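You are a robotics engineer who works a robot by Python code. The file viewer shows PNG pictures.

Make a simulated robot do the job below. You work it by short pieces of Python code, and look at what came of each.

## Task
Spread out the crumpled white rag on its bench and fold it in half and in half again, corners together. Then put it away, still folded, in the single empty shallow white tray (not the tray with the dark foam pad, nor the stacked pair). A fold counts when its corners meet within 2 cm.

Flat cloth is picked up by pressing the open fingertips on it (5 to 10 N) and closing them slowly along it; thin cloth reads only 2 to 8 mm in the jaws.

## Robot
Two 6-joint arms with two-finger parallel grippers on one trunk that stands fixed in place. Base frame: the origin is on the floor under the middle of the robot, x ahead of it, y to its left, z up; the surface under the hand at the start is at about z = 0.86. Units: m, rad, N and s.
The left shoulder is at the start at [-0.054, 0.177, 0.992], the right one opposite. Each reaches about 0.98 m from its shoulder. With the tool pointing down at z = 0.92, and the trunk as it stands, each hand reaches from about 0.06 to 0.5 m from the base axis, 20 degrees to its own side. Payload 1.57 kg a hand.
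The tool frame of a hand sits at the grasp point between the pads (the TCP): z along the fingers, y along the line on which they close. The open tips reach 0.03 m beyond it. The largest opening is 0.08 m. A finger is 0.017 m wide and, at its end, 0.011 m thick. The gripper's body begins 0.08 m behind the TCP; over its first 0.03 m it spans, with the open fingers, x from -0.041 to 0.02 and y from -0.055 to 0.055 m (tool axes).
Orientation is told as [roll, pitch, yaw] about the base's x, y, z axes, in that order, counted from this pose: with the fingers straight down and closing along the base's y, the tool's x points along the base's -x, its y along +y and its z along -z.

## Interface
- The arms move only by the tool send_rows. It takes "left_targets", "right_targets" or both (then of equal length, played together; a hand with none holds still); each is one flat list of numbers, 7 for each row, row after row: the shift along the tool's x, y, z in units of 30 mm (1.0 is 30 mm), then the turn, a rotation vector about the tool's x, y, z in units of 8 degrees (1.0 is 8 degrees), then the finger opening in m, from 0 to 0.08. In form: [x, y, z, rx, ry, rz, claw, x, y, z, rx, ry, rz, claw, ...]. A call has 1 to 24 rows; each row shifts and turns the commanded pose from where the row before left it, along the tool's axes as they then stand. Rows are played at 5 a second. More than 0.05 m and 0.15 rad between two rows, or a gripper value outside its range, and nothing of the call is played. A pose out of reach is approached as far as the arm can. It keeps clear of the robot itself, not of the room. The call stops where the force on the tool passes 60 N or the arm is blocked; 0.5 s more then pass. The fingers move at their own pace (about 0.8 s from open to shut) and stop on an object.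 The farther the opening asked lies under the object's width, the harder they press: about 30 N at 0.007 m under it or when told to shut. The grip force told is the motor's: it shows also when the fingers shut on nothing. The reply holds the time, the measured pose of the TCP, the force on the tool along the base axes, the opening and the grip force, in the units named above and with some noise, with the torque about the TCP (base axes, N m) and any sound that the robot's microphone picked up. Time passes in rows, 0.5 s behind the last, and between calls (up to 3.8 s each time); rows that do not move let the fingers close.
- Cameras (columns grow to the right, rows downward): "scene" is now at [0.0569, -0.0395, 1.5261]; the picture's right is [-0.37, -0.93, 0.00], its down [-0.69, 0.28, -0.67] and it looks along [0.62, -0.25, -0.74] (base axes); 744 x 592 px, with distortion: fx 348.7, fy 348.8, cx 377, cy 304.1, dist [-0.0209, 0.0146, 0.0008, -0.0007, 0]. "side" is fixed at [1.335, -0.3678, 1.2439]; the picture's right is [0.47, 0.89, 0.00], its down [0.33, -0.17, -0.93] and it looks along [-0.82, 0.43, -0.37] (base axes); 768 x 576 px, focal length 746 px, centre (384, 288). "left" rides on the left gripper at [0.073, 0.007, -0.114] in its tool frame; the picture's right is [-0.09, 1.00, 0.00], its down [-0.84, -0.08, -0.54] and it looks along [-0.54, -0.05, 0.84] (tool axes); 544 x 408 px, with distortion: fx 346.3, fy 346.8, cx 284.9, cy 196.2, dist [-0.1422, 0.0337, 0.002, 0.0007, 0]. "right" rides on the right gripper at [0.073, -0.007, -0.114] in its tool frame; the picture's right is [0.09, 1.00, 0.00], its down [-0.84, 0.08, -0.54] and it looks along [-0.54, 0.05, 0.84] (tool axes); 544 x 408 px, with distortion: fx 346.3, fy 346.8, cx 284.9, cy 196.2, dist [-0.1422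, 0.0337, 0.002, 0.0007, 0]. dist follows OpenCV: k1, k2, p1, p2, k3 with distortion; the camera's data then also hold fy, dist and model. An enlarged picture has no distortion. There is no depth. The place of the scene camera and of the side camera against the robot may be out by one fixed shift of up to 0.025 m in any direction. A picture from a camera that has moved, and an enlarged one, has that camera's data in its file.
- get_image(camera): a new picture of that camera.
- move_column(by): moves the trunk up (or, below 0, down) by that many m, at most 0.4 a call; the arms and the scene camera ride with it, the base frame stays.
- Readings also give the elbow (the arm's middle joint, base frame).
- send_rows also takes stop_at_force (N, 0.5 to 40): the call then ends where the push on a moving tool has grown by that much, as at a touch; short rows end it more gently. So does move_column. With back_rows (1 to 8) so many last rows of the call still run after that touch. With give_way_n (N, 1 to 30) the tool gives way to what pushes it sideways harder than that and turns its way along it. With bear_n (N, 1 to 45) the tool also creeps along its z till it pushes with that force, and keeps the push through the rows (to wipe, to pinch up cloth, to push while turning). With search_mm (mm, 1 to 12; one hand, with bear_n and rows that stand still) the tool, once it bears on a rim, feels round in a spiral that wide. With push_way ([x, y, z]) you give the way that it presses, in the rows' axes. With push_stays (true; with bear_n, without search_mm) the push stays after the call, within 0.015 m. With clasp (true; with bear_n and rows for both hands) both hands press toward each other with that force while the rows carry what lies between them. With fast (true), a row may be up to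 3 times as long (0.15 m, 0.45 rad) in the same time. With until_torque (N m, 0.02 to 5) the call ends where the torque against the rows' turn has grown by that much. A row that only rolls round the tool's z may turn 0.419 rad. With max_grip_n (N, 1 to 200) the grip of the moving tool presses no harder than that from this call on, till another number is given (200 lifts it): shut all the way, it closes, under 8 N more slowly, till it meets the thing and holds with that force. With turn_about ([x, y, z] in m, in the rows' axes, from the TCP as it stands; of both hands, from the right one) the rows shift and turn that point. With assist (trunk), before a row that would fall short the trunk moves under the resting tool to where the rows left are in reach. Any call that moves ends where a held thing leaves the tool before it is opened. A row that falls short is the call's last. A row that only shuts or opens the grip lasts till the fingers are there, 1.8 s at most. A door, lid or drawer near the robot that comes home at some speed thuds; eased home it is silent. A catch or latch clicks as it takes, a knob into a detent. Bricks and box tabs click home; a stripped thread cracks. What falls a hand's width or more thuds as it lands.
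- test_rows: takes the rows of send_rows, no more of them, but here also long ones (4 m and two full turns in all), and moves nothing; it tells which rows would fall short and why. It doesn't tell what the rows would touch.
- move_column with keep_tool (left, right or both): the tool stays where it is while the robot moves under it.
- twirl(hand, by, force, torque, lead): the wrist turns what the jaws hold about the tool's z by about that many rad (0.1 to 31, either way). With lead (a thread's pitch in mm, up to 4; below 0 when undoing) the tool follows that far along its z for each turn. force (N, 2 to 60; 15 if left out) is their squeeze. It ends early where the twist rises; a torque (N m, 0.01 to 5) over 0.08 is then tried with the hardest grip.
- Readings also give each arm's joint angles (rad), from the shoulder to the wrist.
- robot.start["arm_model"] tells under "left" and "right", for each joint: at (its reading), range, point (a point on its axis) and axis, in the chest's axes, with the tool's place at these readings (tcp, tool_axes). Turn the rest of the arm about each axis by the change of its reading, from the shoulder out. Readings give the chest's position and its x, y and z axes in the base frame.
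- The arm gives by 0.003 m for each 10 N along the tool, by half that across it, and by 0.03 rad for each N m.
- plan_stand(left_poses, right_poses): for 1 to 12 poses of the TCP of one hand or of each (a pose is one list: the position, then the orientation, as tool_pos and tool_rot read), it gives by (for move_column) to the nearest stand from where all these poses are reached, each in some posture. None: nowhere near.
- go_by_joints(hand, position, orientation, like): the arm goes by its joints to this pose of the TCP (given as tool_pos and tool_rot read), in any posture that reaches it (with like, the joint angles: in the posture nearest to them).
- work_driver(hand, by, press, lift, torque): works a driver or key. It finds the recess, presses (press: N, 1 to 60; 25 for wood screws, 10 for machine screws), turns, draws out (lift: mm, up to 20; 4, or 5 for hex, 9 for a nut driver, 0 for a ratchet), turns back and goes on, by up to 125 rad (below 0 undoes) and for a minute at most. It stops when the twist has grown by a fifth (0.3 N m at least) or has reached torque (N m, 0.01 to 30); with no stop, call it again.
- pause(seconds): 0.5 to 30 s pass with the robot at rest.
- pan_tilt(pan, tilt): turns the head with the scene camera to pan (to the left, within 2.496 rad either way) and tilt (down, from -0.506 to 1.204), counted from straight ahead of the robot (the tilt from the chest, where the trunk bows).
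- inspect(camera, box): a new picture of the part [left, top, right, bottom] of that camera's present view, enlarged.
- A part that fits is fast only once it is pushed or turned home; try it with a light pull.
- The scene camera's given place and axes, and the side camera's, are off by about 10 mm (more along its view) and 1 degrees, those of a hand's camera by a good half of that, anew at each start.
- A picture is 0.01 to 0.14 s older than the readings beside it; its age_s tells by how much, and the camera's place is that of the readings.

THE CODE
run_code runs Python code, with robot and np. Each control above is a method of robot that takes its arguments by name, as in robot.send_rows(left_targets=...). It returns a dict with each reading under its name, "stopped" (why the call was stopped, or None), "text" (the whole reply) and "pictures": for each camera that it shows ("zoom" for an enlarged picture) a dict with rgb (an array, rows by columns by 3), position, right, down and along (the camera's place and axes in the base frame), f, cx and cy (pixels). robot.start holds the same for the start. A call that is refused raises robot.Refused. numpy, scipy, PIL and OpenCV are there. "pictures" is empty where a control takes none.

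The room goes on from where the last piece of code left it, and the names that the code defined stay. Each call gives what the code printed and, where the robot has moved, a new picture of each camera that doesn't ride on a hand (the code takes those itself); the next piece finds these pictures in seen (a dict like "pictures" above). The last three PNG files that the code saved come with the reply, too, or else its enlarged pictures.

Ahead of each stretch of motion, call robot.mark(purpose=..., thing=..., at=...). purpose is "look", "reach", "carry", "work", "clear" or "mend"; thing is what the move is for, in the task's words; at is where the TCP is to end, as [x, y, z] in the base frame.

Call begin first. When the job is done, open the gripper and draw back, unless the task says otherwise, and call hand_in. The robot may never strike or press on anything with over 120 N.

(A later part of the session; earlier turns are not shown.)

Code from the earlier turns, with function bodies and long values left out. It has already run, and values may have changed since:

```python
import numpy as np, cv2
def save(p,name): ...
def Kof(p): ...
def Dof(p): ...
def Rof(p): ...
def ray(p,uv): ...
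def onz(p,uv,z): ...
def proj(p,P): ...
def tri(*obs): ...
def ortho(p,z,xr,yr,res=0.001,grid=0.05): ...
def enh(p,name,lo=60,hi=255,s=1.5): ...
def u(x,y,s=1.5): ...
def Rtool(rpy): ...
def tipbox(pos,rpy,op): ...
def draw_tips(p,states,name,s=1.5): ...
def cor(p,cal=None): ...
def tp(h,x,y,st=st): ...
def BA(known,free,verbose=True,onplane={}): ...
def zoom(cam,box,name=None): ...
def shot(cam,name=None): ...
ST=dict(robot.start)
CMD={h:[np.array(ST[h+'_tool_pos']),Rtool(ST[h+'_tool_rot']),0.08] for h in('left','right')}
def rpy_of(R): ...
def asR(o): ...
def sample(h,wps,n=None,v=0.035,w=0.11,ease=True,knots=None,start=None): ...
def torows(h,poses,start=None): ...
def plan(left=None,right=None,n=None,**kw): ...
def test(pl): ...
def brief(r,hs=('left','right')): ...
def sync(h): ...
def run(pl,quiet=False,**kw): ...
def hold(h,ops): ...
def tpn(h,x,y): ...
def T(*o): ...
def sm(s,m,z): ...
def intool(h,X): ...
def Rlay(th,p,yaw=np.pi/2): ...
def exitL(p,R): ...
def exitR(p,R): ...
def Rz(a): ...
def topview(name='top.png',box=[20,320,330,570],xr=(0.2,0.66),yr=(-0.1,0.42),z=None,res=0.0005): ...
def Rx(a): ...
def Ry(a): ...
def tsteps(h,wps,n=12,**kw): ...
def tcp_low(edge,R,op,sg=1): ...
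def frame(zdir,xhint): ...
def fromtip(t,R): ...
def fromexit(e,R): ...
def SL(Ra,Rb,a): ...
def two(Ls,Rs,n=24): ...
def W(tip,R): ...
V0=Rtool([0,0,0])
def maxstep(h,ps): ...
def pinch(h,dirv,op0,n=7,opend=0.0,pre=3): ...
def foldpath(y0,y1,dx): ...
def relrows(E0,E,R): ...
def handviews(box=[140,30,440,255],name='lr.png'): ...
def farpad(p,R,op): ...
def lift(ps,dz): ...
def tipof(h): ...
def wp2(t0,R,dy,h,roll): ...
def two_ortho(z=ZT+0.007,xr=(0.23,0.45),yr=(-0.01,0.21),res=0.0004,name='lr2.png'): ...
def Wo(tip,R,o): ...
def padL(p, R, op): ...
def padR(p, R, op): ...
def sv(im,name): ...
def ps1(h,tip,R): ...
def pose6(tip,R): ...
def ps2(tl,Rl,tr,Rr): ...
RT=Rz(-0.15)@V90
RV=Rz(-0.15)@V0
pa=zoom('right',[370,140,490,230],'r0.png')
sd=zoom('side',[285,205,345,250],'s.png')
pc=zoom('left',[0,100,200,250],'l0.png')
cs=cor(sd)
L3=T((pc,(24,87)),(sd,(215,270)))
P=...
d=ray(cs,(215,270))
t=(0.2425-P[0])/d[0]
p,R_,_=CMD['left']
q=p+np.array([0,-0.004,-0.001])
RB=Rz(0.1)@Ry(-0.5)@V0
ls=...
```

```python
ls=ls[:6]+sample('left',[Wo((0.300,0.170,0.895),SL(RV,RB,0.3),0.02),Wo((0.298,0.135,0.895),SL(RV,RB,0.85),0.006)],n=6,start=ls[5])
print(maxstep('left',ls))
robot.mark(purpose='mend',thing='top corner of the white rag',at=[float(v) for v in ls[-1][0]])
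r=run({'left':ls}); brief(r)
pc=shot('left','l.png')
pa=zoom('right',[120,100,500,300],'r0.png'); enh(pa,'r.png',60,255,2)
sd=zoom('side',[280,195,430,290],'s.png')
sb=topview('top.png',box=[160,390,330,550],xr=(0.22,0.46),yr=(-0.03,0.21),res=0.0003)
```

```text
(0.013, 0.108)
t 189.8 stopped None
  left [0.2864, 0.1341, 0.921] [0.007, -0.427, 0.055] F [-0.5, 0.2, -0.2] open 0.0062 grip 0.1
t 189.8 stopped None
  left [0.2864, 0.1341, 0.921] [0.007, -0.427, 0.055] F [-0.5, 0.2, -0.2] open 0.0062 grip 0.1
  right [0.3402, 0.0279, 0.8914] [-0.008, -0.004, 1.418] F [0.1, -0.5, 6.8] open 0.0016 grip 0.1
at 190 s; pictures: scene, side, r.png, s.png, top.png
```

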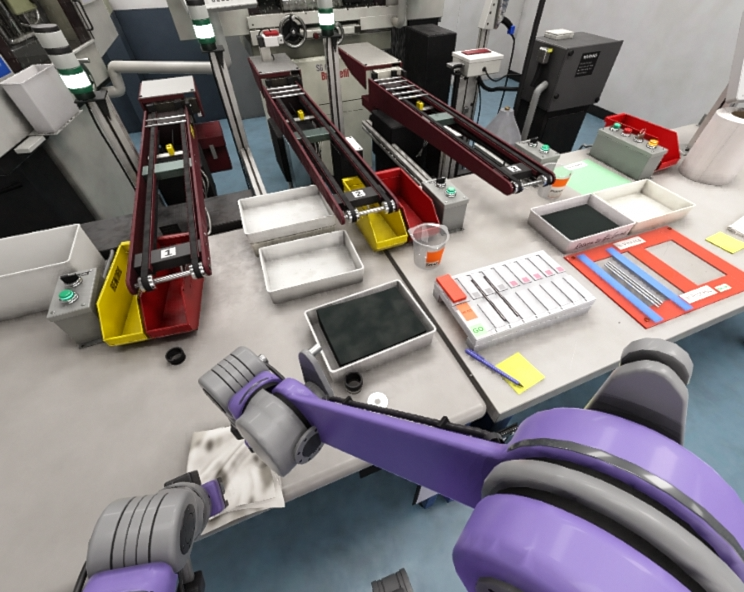

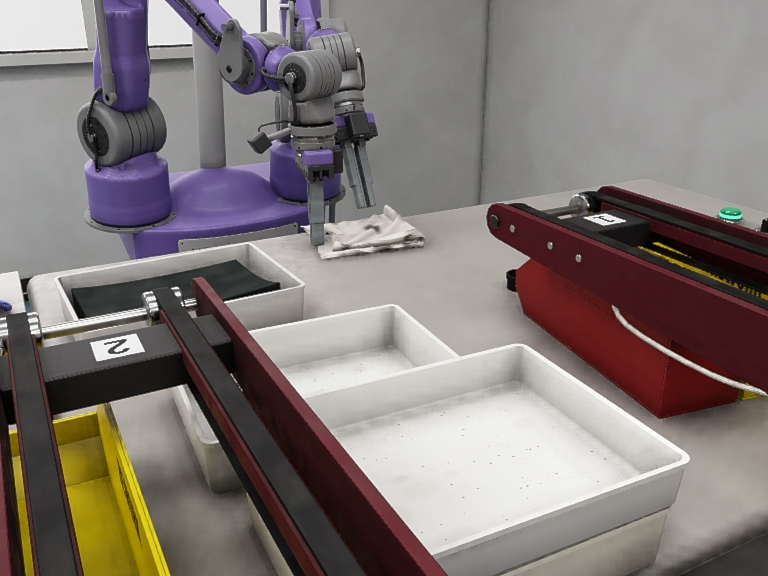

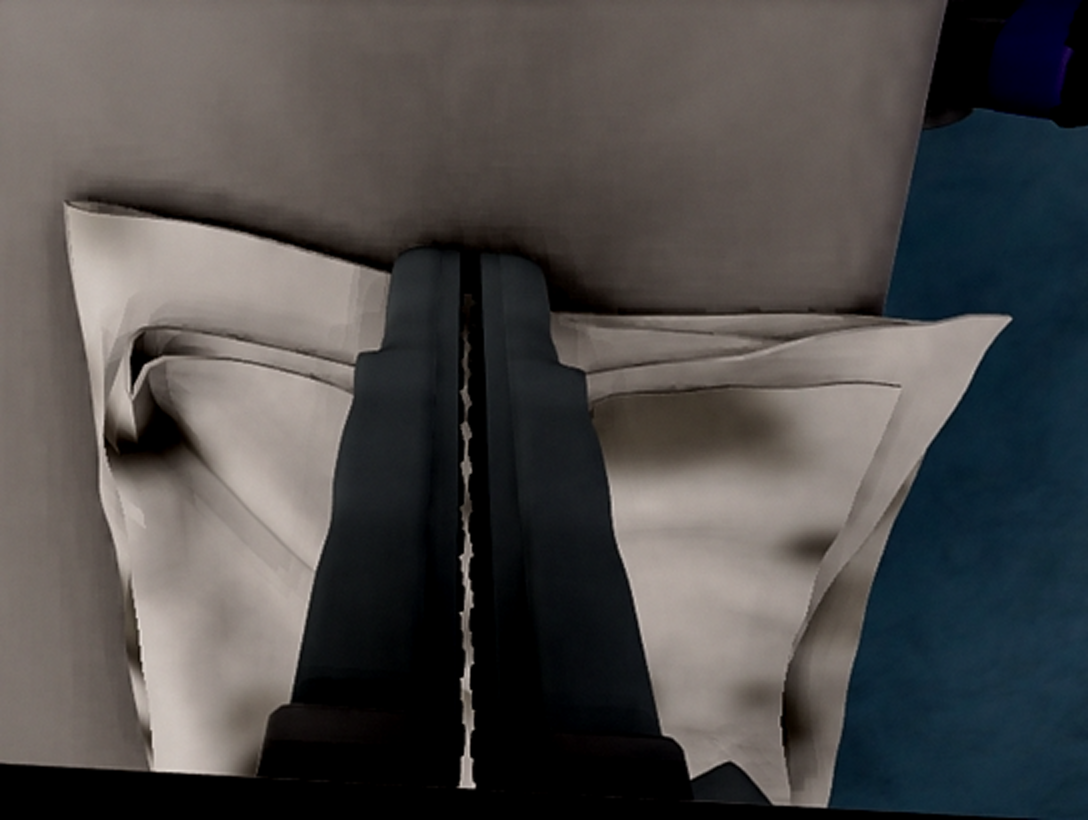

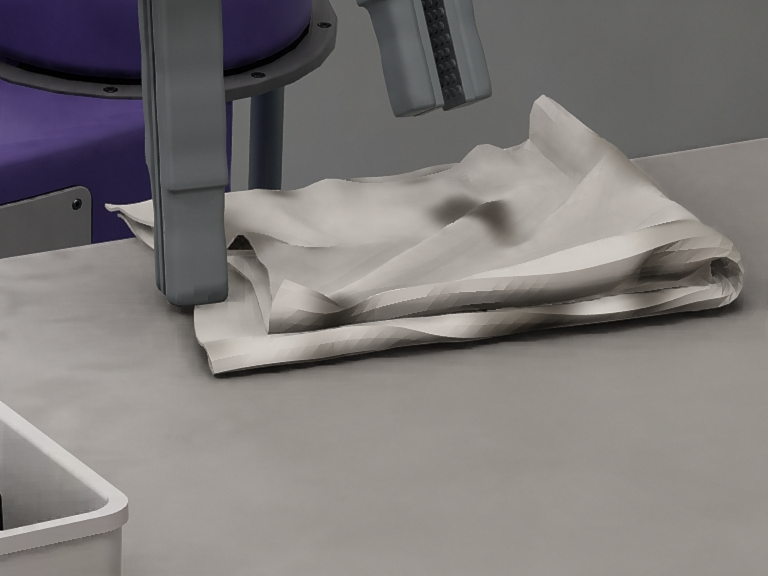

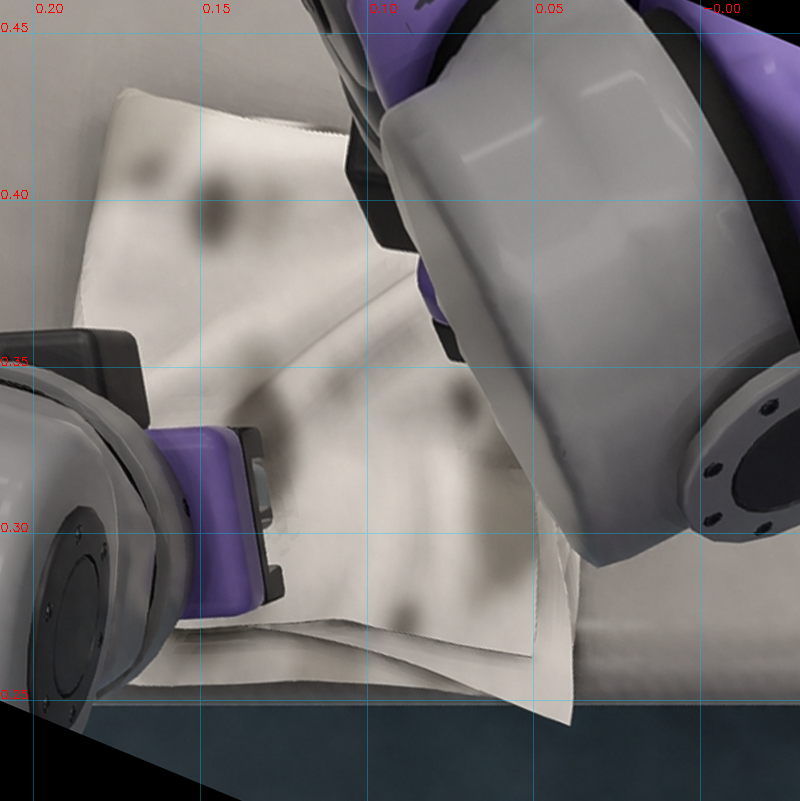

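```python
sync('right')
RB=Rz(0.0)@Ry(-0.52)@V0
wr=[Wo((0.343,0.029,0.878),RT,0.003),Wo((0.372,0.06,0.897),RT,0.003),Wo((0.397,0.102,0.888),RT,0.003),Wo((0.398,0.105,0.874),RT,0.003)]
wl=[Wo((0.296,0.125,0.895),RB,0.004),Wo((0.294,0.105,0.892),RB,0.003),Wo((0.2925,0.080,0.884),RB,0.003),Wo((0.2925,0.076,0.8765),RB,0.003)]
pl=plan(left=wl,right=wr,n=9,knots=[0.7,1.0,1.2,0.7])
print(test(pl))
robot.mark(purpose='mend',thing='top corner of the white rag (smooth it out)',at=[float(v) for v in pl['left'][-1][0]])
r=run(pl)
p0=CMD['right'][0].copy()
rs=[(p0+np.array([0,0,-0.004]),RT,0.003),(p0+np.array([0,0,-0.008]),RT,0.003)]; rs+=[rs[-1]]*3
r=run({'right':rs},bear_n=7,push_stays=True)
pc=zoom('left',[170,50,370,200],'l0.png'); enh(pc,'l.png',40,255,2)
pa=shot('right','r.png')
sd=zoom('side',[280,195,430,290],'s.png')
```

```text
every row is in reach
t 191.8 stopped None
  left [0.2788, 0.0751, 0.9029] [0.001, -0.516, -0.002] F [-0.9, -0.3, -0.9] open 0.0042 grip 0.0
  right [0.3975, 0.105, 0.9027] [0.003, 0.003, 1.418] F [0.0, 0.7, 0.3] open 0.0022 grip 0.1
t 193.0 stopped None
  right [0.3961, 0.1051, 0.8936] [0.003, 0.003, 1.418] F [-0.9, -0.2, 5.9] open 0.0022 grip 0.1
at 193 s; pictures: scene, side, l.png, r.png, s.png
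```

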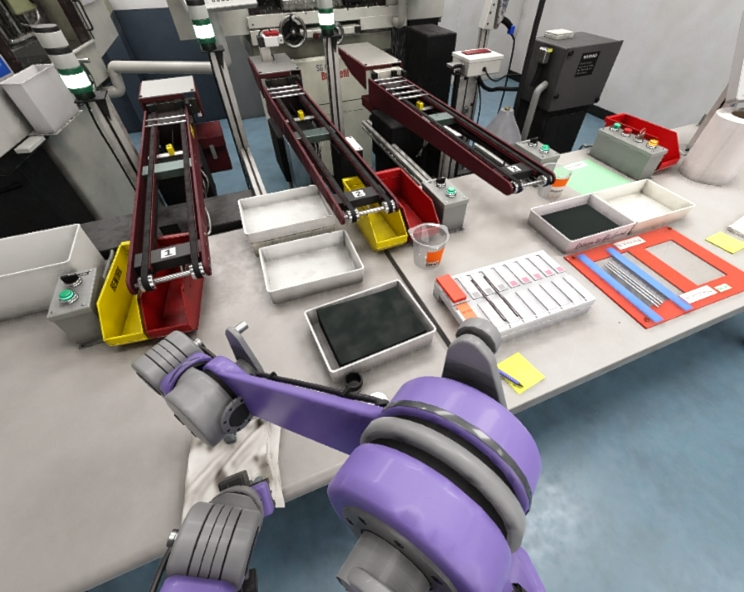

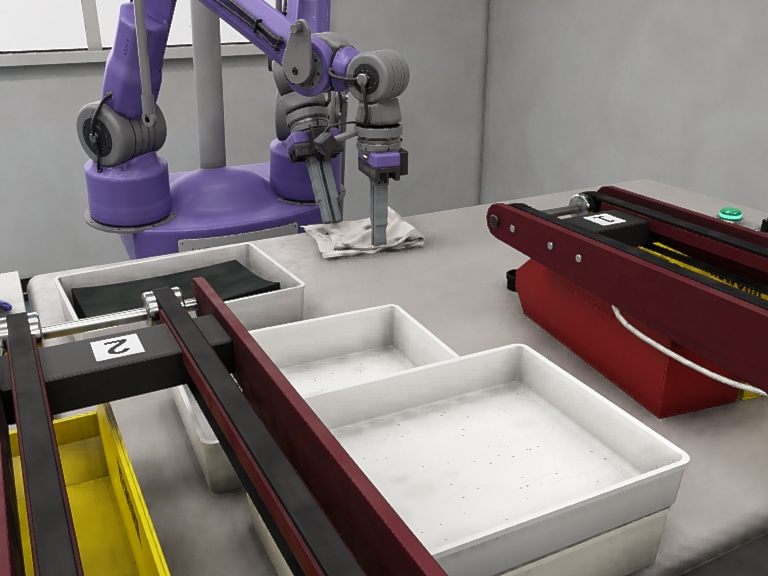

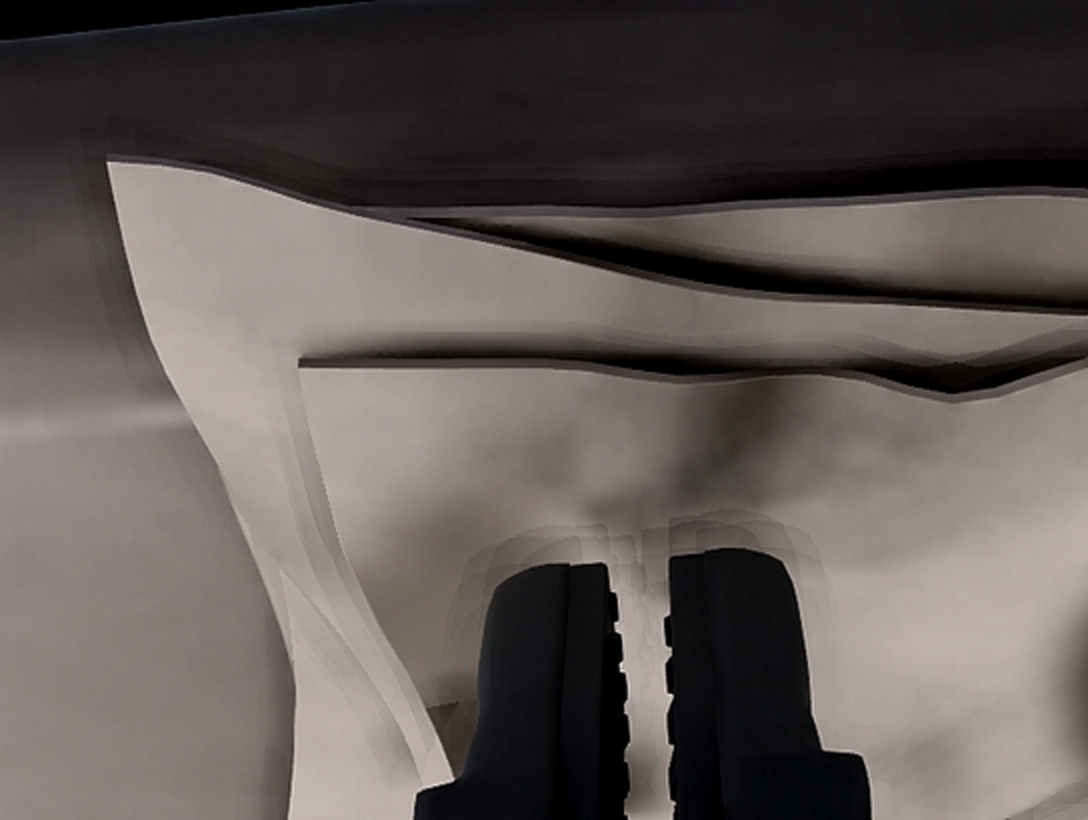

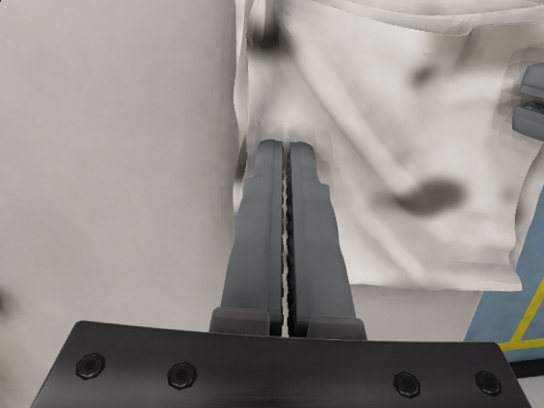

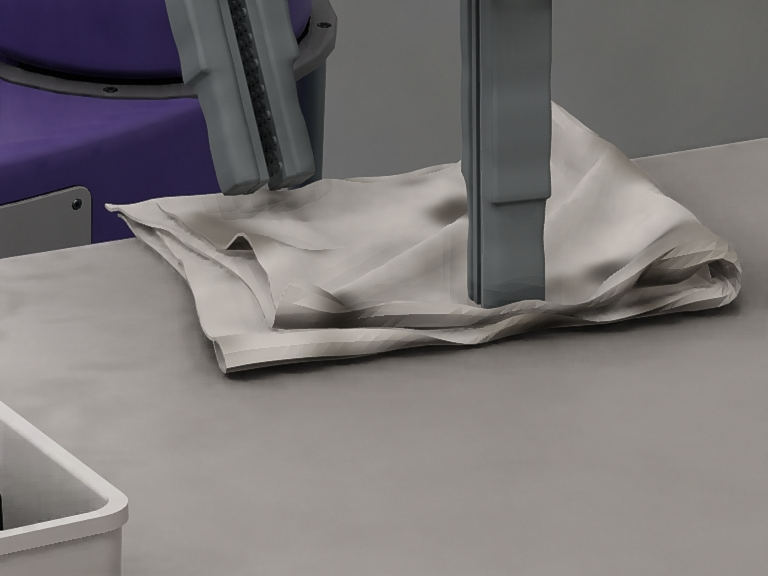

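```python
p0=CMD['left'][0].copy()
d=np.array([-0.0125,-0.004,0])
ls=[(p0+np.array([0,0,-0.005]),RB,0.003),(p0+np.array([0,0,-0.0085]),RB,0.003)]
ls+=[(p0+np.array([0,0,-0.009])+d*s,RB,0.003) for s in (0.05,0.3,0.6,0.85,1,1,1)]
r=run({'left':ls}); print(r.get('left_mean force'))
pc=zoom('left',[170,50,370,200],'l0.png'); enh(pc,'l.png',40,255,2)
pa=shot('right','r.png')
sd=zoom('side',[280,195,430,290],'s.png')
```

```text
t 195.0 stopped None
  left [0.2657, 0.0719, 0.8926] [0.0, -0.522, 0.0] F [0.8, 0.9, 3.0] open 0.0026 grip 0.1
[0.17, 0.04, 1.11]
at 195 s; pictures: scene, side, l.png, r.png, s.png
```

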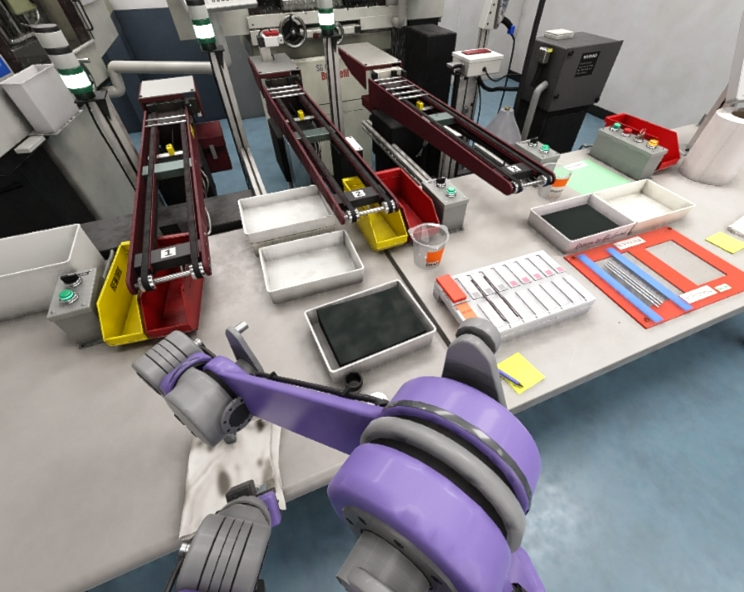

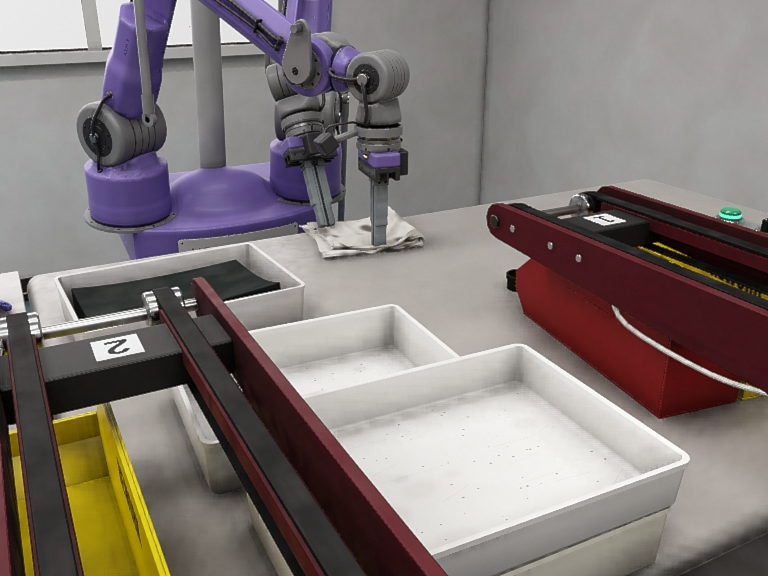

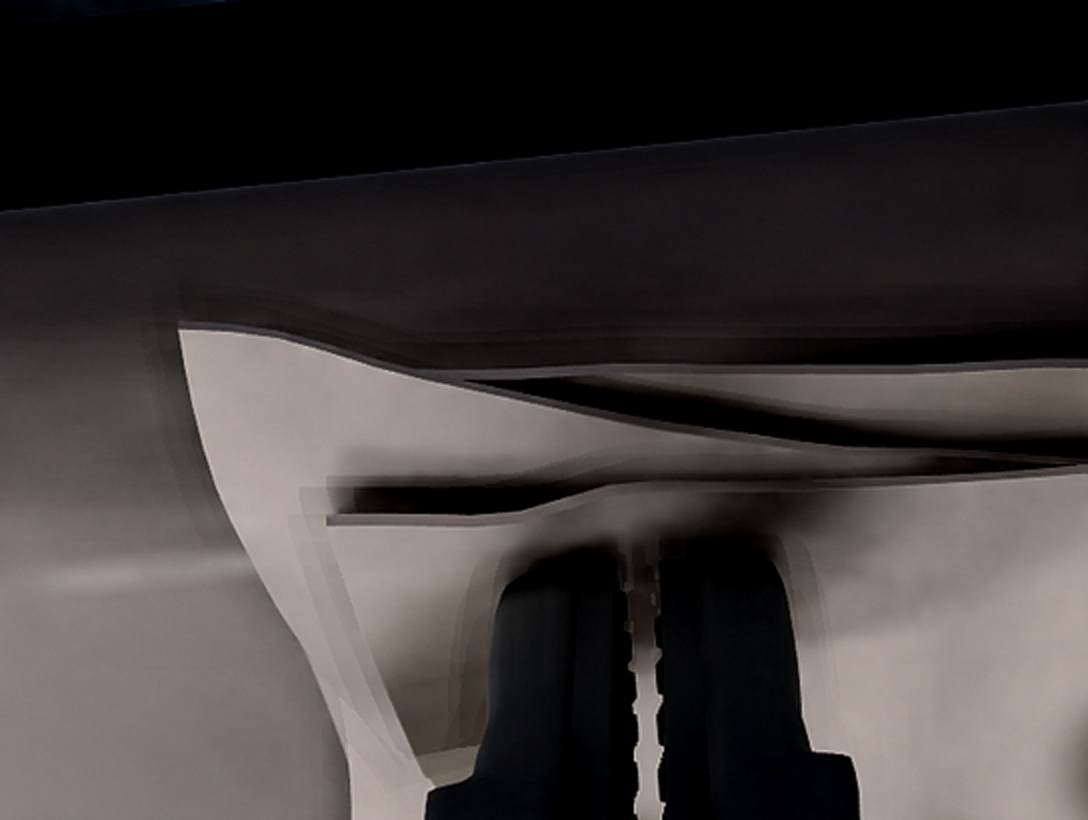

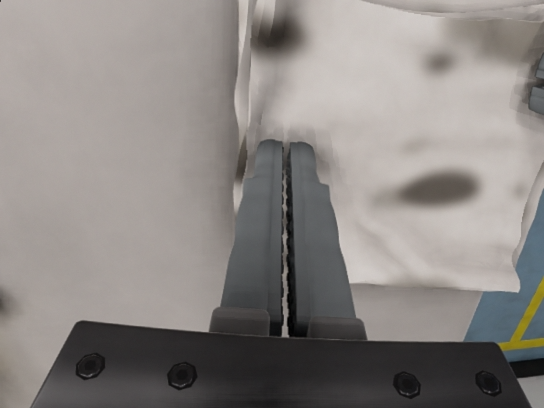

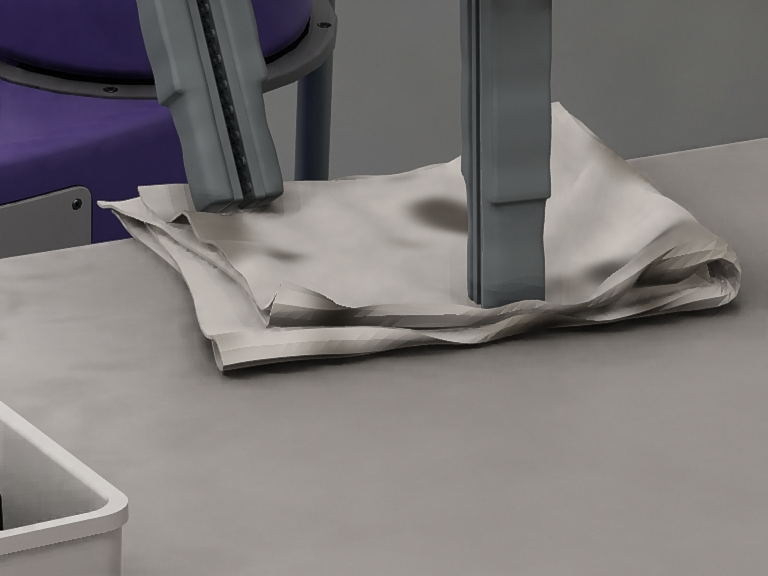

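```python
sd2=zoom('side',[285,205,345,250],'s.png')
print('L3',T((pc,(89.5,163)),(sd,(97,203))))
print('L4',T((pc,(164,261)),(sd,(138,187))))
```

```text
L3 (array([0.23830541, 0.03875081, 0.86047359]), [array([-3.2, -0.5]), array([1.2, 0.1])])
L4 (array([0.25338727, 0.04703595, 0.86884175]), [array([-2.2, -0.5]), array([0.8, 0. ])])
at 195 s; pictures: s.png
```

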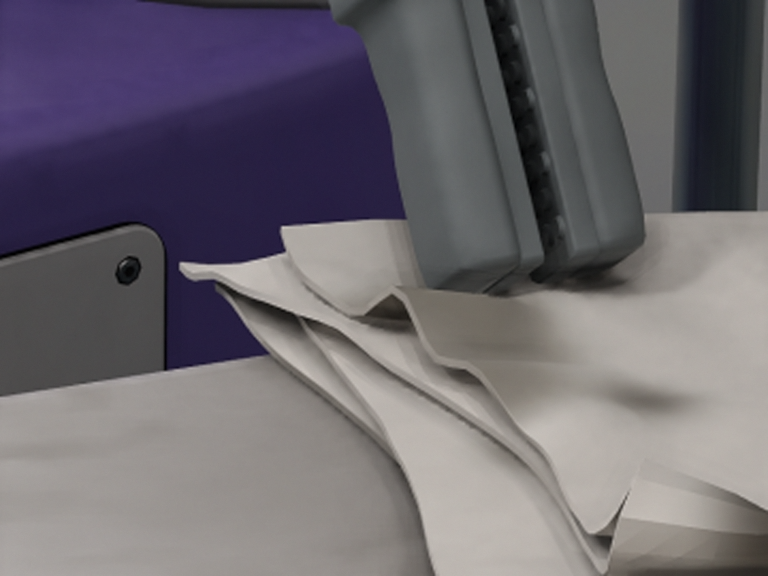

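```python
p0=CMD['left'][0].copy()
ls=[(p0+np.array([0,0,0.004]),RB,0.003),(p0+np.array([0.005,-0.002,0.012]),RB,0.003),(p0+np.array([0.014,-0.005,0.016]),RB,0.003),(p0+np.array([0.018,-0.006,0.016]),RB,0.003)]
r=run({'left':ls})
pc=zoom('left',[190,50,350,170],'l0.png'); enh(pc,'l.png',40,255,2)
sd2=zoom('side',[285,205,345,250],'s.png')
scz=zoom('scene',[250,465,310,513],'sc.png')
```

```text
t 196.1 stopped None
  left [0.284, 0.0658, 0.9095] [0.0, -0.52, 0.0] F [1.1, 0.3, -0.3] open 0.0025 grip 0.1
at 196 s; pictures: scene, side, l.png, s.png, sc.png
```

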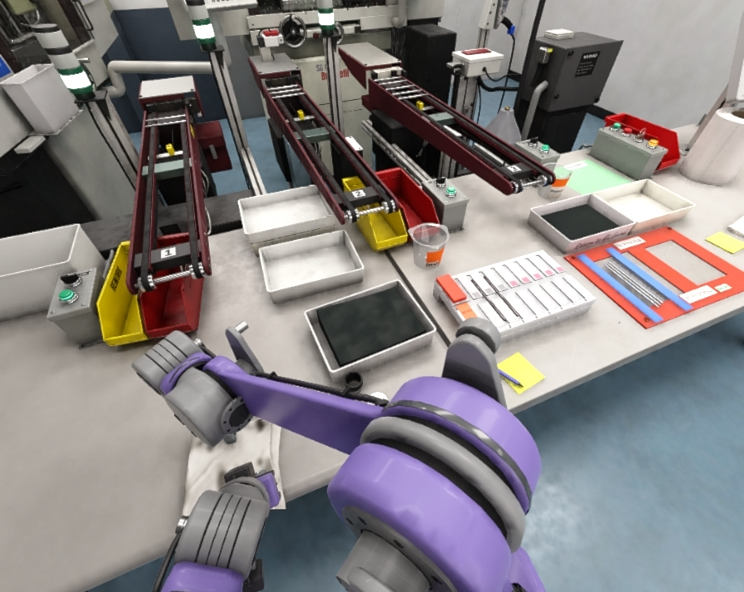

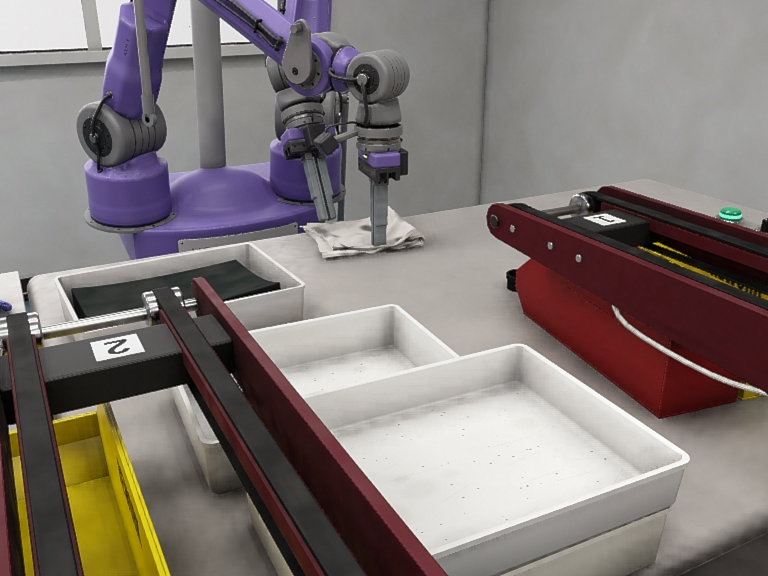

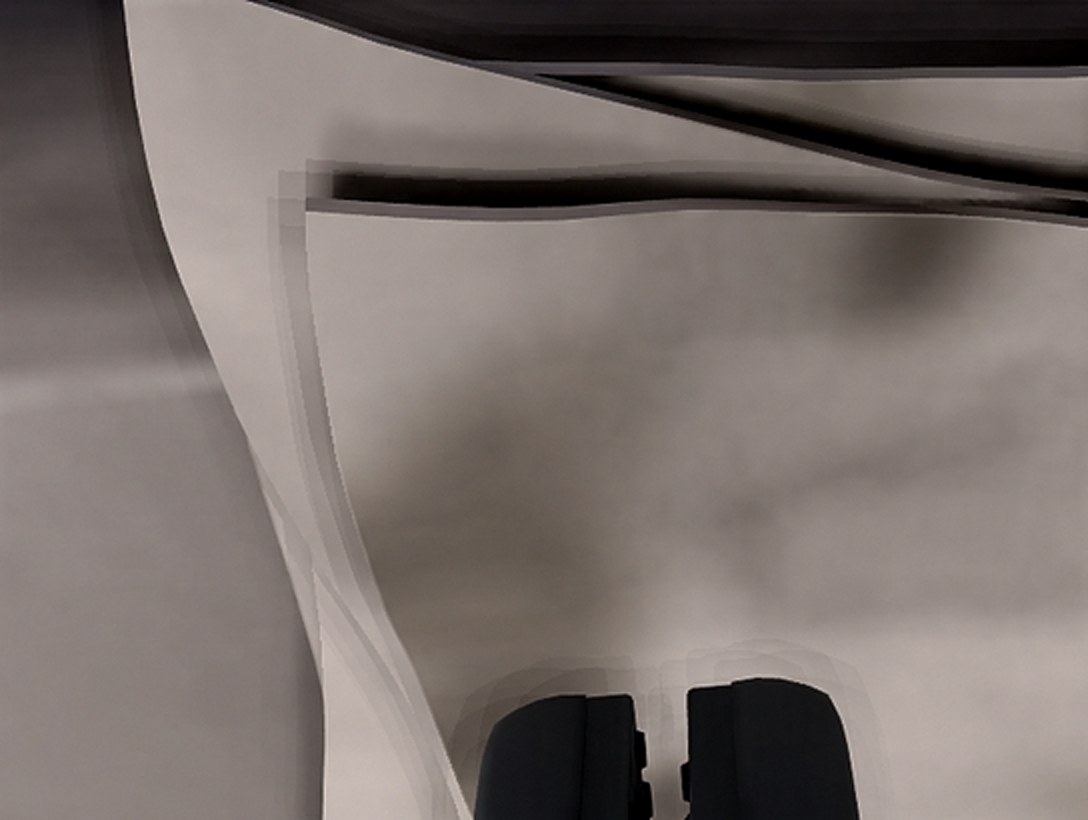

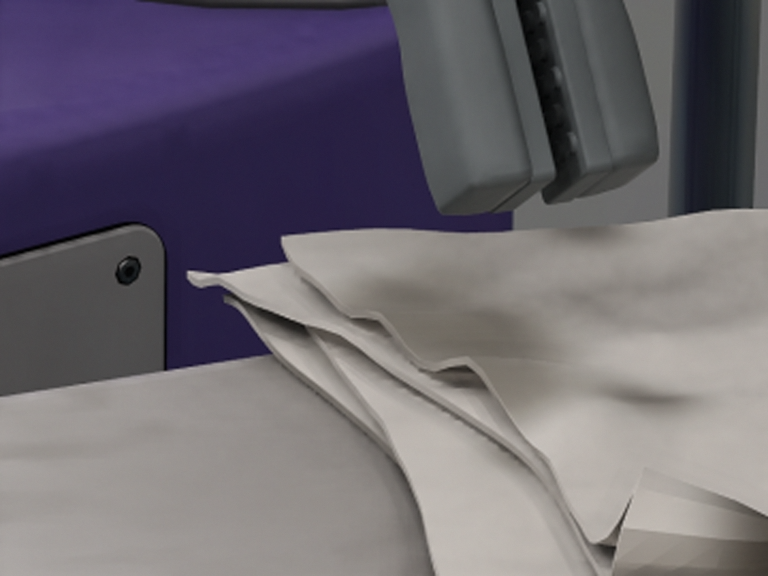

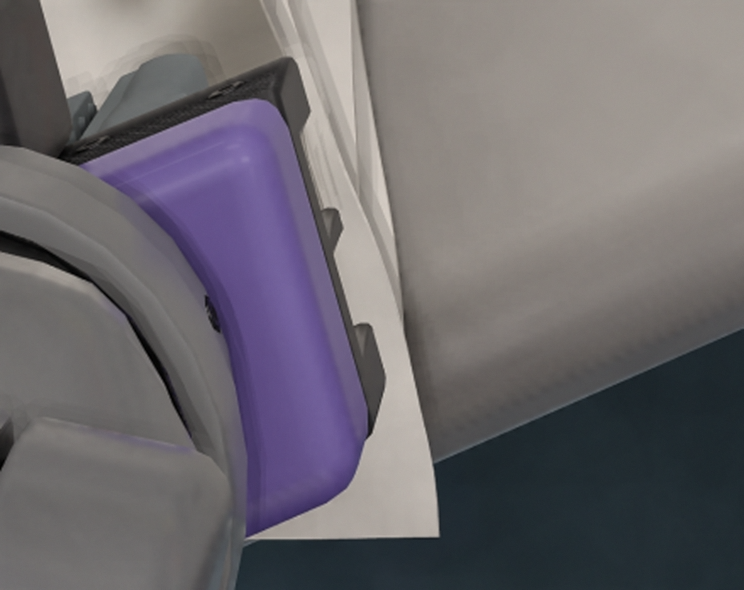

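```python
pc2=zoom('left',[190,20,350,140],'l0.png'); enh(pc2,'l.png',40,255,2)
print('L3',T((scz,(439,537)),(sd2,(188,273))))
print('L4',T((pc,(153,104)),(sd2,(281,238))))
cs=cor(sd2); P=np.array(cs['position'])
for x in (0.242,0.245,0.248):
    d=ray(cs,(224,298)); t=(x-P[0])/d[0]; print('C',np.round(P+t*d,4))
```

```text
L3 (array([0.23979925, 0.03867277, 0.86005676]), [array([-1.8, -0.1]), array([-2.8,  1. ])])
L4 (array([0.25284645, 0.04767247, 0.86723653]), [array([-6.4, -1.5]), array([ 5.4, -0.4])])
C [0.242  0.0429 0.8567]
C [0.245  0.0417 0.8578]
C [0.248  0.0406 0.8588]
at 196 s; pictures: l0.png, l.png
```

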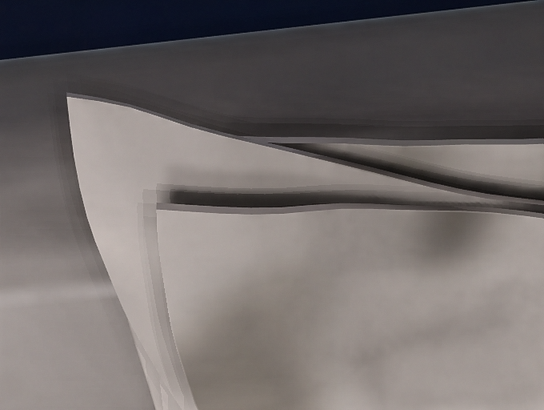

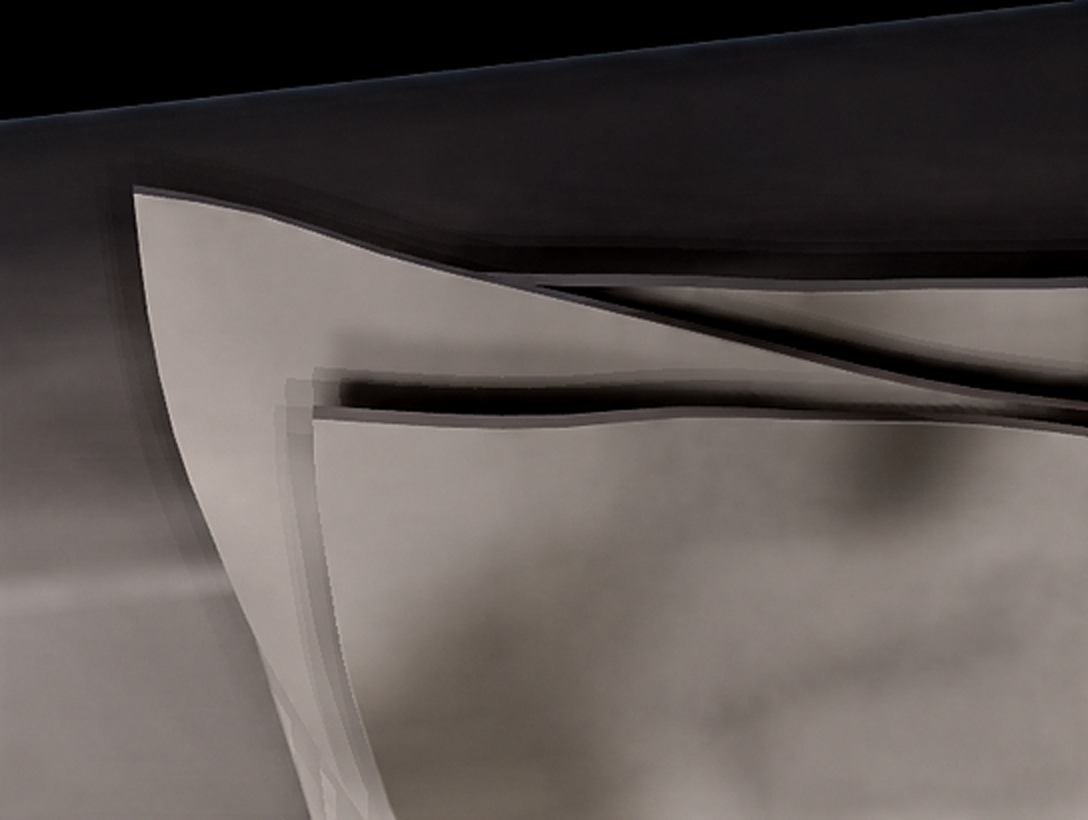

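```python
def Elow(E,R,op):
    yv=R[:,1]*np.sign(-R[2,1])   # toward the lower finger
    return (np.array(E,float)-0.03*R[:,2]-op/2*yv,R,op)
def elow_now(h):
    R=Rtool(ST[h+'_tool_rot']); yv=R[:,1]*np.sign(-R[2,1])
    return np.array(ST[h+'_tool_pos'])+0.03*R[:,2]+ST[h+'_opening']/2*yv
for thl,yawl in [(0.55,0),(0.65,0),(0.75,0),(0.65,-0.25),(0.75,-0.3),(0.75,0.2)]:
  for yl in (0.175,):
    RGL=Rz(yawl)@Rlay(thl,0,-np.pi/2); RGR=Rz(0.0)@Rlay(0.8,0,np.pi/2)
    Ls=[Wo((0.31,0.15,0.91),RB,0.01),Elow((0.228,yl,0.87),RGL,0.08),Elow((0.25,yl,0.826),RGL,0.08),Elow((0.2545,yl,0.868),RGL,0.004)]
    Rs=[Wo((0.33,-0.02,0.92),SL(RT,RGR,0.5),0.03),Elow((0.215,0.05,0.868),RGR,0.07),Elow((0.2545,0.05,0.827),RGR,0.07),Elow((0.2545,0.05,0.868),RGR,0.004)]
    print(thl,yawl,two(Ls,Rs)[:420])
```

```text
0.55 0 every row is in reach
0.65 0 every row is in reach
0.75 0 left hand would fall short: row 14, 15, 16, 17, 18, 19, 20, 21, 22, 23, 24 (row 14: the arm would meet the robot's body; short by 0.006 m and 0.0 rad; no clear posture reaches the last pose from here; it does with the tool turned by [0.0, 0.262, 0.0] rad about the base axes; with assist the robot looks for a place from which the rows are in reach)
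0.65 -0.25 every row is in reach
0.75 -0.3 left hand would fall short: row 15, 16, 17, 18, 19, 20, 21, 22, 23, 24 (row 15: the arm would meet the robot's body; short by 0.008 m and 0.0 rad; the last pose is in reach with the trunk moved by -0.05 m; with assist the robot looks for a place from which the rows are in reach)
0.75 0.2 left hand would fall short: row 15, 16, 17, 18, 19, 20, 21, 22, 23, 24 (row 15: the arm would meet the robot's body; short by 0.014 m and 0.0 rad; the last pose is in reach with the trunk moved by -0.05 m; with assist the robot looks for a place from which the rows are in reach)
at 196 s; pictures: scene, side
```

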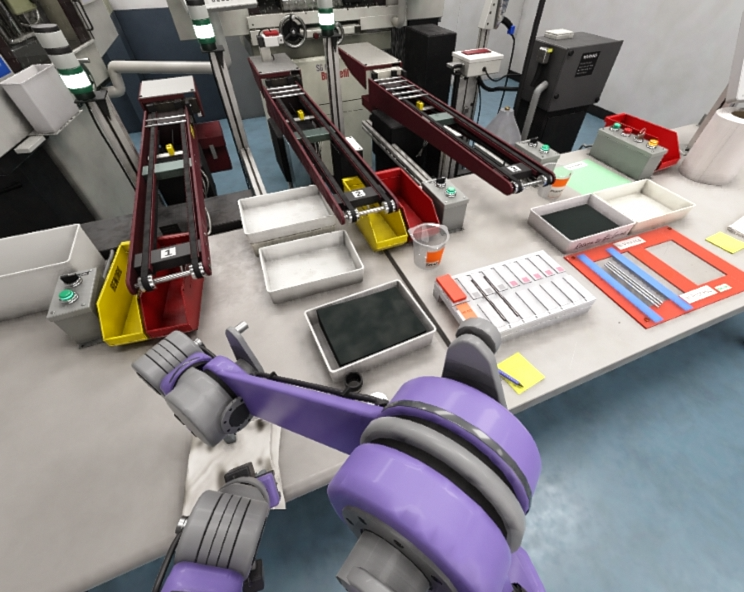

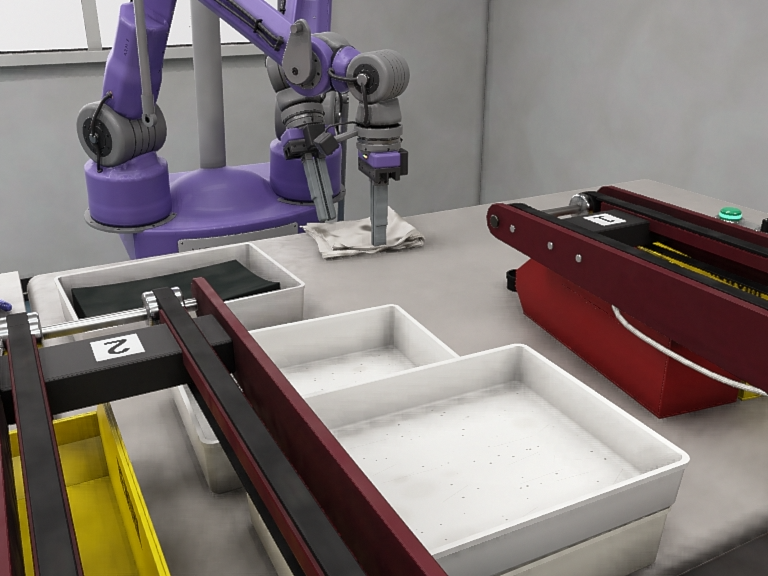

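```python
RGL=Rz(-0.2)@Rlay(0.63,0,-np.pi/2); RGR=Rz(0.0)@Rlay(0.8,0,np.pi/2)
def RLt(ph,extra=0.0): return Rz(extra)@Ry(-(ph-0.63))@RGL
def RRt(ph): return Rlay(ph,0,np.pi/2)
for xf,ph,ex in [(0.845,1.25,0),(0.845,1.25,-0.1),(0.855,1.3,-0.1),(0.855,1.4,-0.1),(0.865,1.45,-0.1),(0.845,1.15,-0.1)]:
    Ls=[W((0.33,0.2,1.0),RLt(0.63)),W((0.55,0.07,1.1),RLt(0.9)),W((xf,-0.073,1.09),RLt(ph,ex)),W((xf,-0.073,1.01),RLt(ph,ex)),W((0.79,-0.073,0.945),RLt(1.0,ex)),W((0.738,-0.073,0.90),RLt(0.72,ex))]
    Rs=[W((0.36,0.0,1.0),RRt(0.6)),W((0.55,-0.05,1.1),RRt(0.8)),W((xf+0.005,-0.193,1.09),RRt(1.15)),W((xf+0.005,-0.193,1.01),RRt(1.15)),W((0.79,-0.193,0.94),RRt(0.85)),W((0.735,-0.193,0.89),RRt(0.6))]
    print(xf,ph,ex,two(Ls,Rs)[:330])
pt1=zoom('scene',[270,110,420,230],'t1.png')
pt2=zoom('side',[100,260,400,485],'t2.png')
```

```text
0.845 1.25 0 every row is in reach
0.845 1.25 -0.1 every row is in reach
0.855 1.3 -0.1 every row is in reach
0.855 1.4 -0.1 every row is in reach
0.865 1.45 -0.1 left hand would fall short: row 17, 18 (row 17: the arm can't take that pose from this posture; short by 0.014 m and 0.087 rad; no clear posture reaches the last pose from here; with assist the robot looks for a place from which the rows are in reach)
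0.845 1.15 -0.1 every row is in reach
at 196 s; pictures: scene, side, t1.png, t2.png
```

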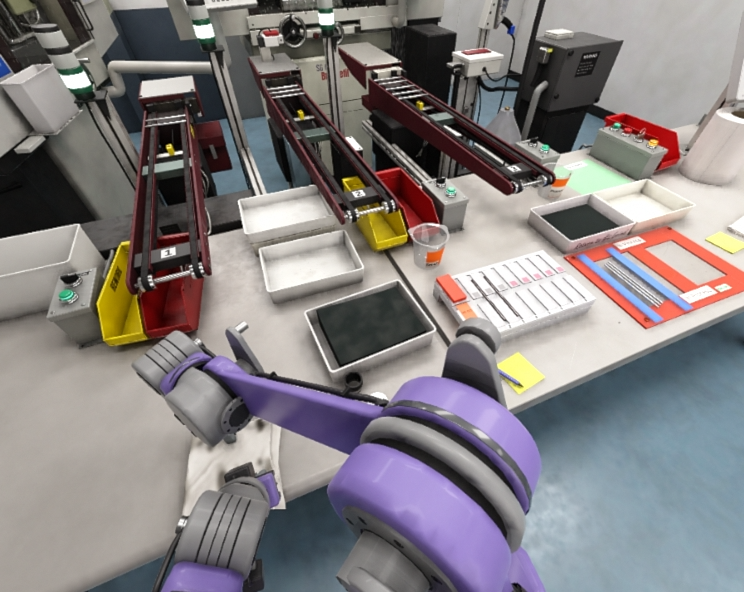

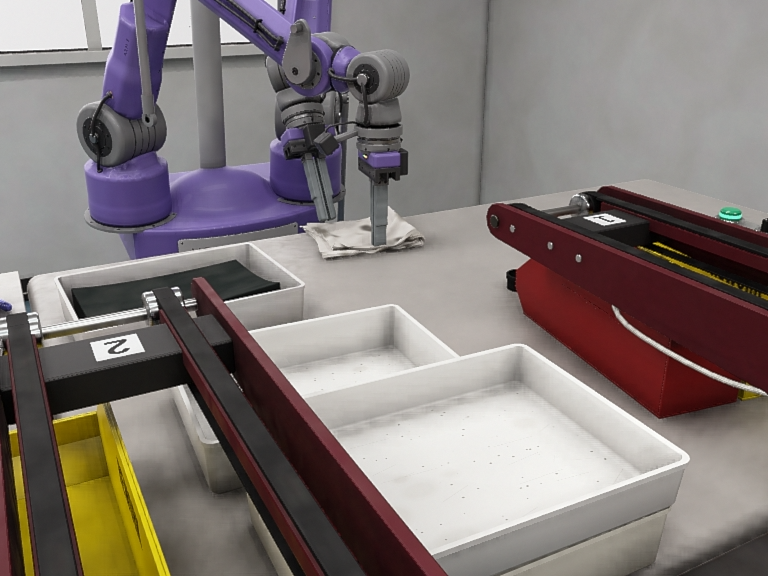

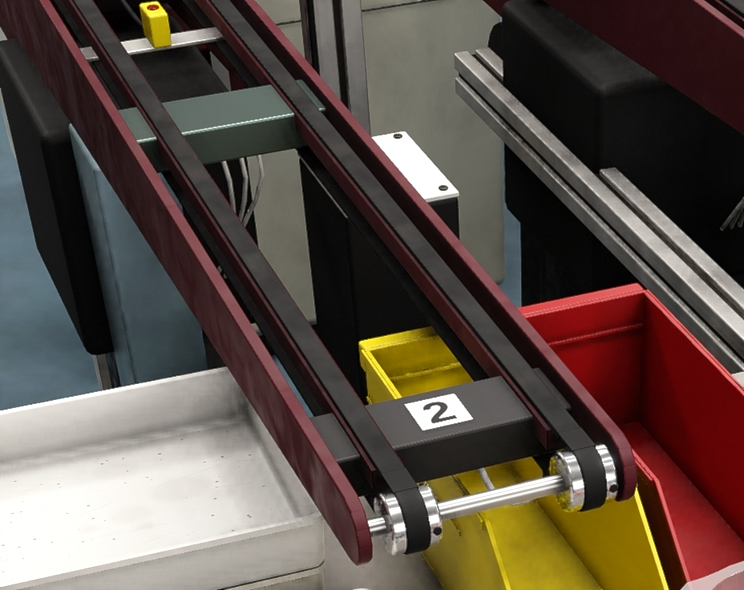

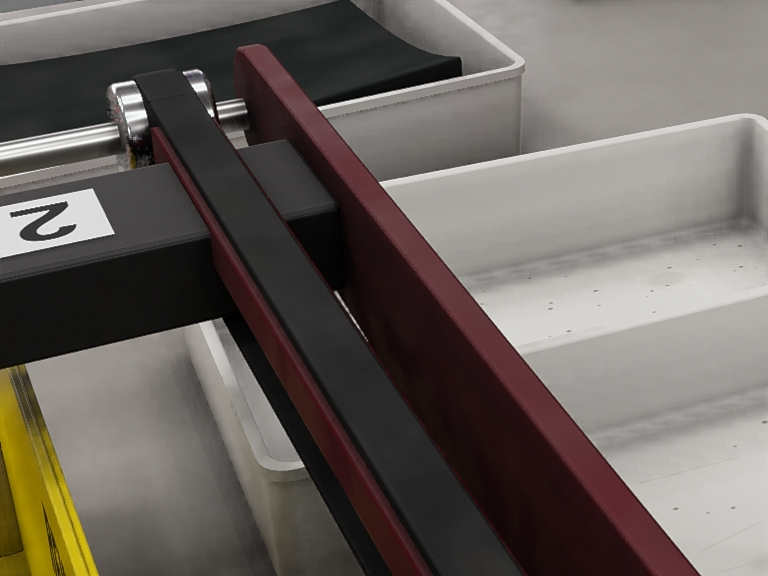

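```python
print('plate top end',T((pt1,(352,505)),(pt2,(266,46))))
print('crossbar/plate',T((pt1,(308,418)),(pt2,(338,205))))
print('axle at plate',T((pt1,(368,526)),(pt2,(246,112))))
c1=cor(pt1);c2=cor(pt2)
# top outer edge of plate: intersect planes of the two image lines
def plane(c,a,b):
    n=np.cross(ray(c,a),ray(c,b)); return n,n@np.array(c['position'])
n1,d1=plane(c1,(340,480),(130,125)); n2,d2=plane(c2,(290,75),(700,573))
for x in (0.78,0.82,0.86,0.9,1.0):
    yz=np.linalg.solve(np.array([n1[1:],n2[1:]]),np.array([d1-n1[0]*x,d2-n2[0]*x])); print(x,np.round(yz,4))
```

```text
plate top end (array([ 0.79214996, -0.25592411,  1.01721769]), [array([-1.6,  0.2]), array([-3.1,  0.3])])
crossbar/plate (array([ 0.89477539, -0.2643997 ,  1.00939299]), [array([-0.3, -0. ]), array([-1. ,  0.2])])
axle at plate (array([ 0.79744952, -0.26514544,  0.99887068]), [array([-1.1,  0.1]), array([-2.4,  0.2])])
0.78 [-0.2568  1.0202]
0.82 [-0.257   1.0206]
0.86 [-0.2573  1.021 ]
0.9 [-0.2575  1.0215]
1.0 [-0.258   1.0225]
at 196 s; pictures: none, as the robot has not moved
```

```python
sync('right')
wr=[Wo((0.397,0.102,0.885),RT,0.003),Wo((0.385,0.04,0.915),SL(RT,RGR,0.15),0.02),Wo((0.345,-0.015,0.925),SL(RT,RGR,0.5),0.05)]
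wl=[Wo((0.300,0.075,0.888),RB,0.003),Wo((0.312,0.112,0.890),RB,0.003),Wo((0.317,0.125,0.876),RB,0.003)]
pl=plan(left=wl,right=wr,n=9,knots=[0.7,1.0,1.0])
print(test(pl),maxstep('right',pl['right']))
robot.mark(purpose='reach',thing='folded white rag (to slide it to the bench edge)',at=[float(v) for v in pl['left'][-1][0]])
r=run(pl)
pc=shot('left','l.png')
sd=zoom('side',[280,195,430,290],'s.png')
sb=topview('top.png',box=[160,390,330,550],xr=(0.22,0.46),yr=(-0.03,0.21),res=0.0003)
```

```text
every row is in reach (0.031, 0.104)
t 198.2 stopped None
  left [0.3015, 0.125, 0.9021] [0.0, -0.522, 0.0] F [-0.4, -0.8, -0.4] open 0.0025 grip 0.1
  right [0.3344, -0.0138, 0.9489] [-0.401, -0.017, 1.505] F [-0.2, -0.5, -0.5] open 0.0501 grip 0.2
at 198 s; pictures: scene, side, l.png, s.png, top.png
```

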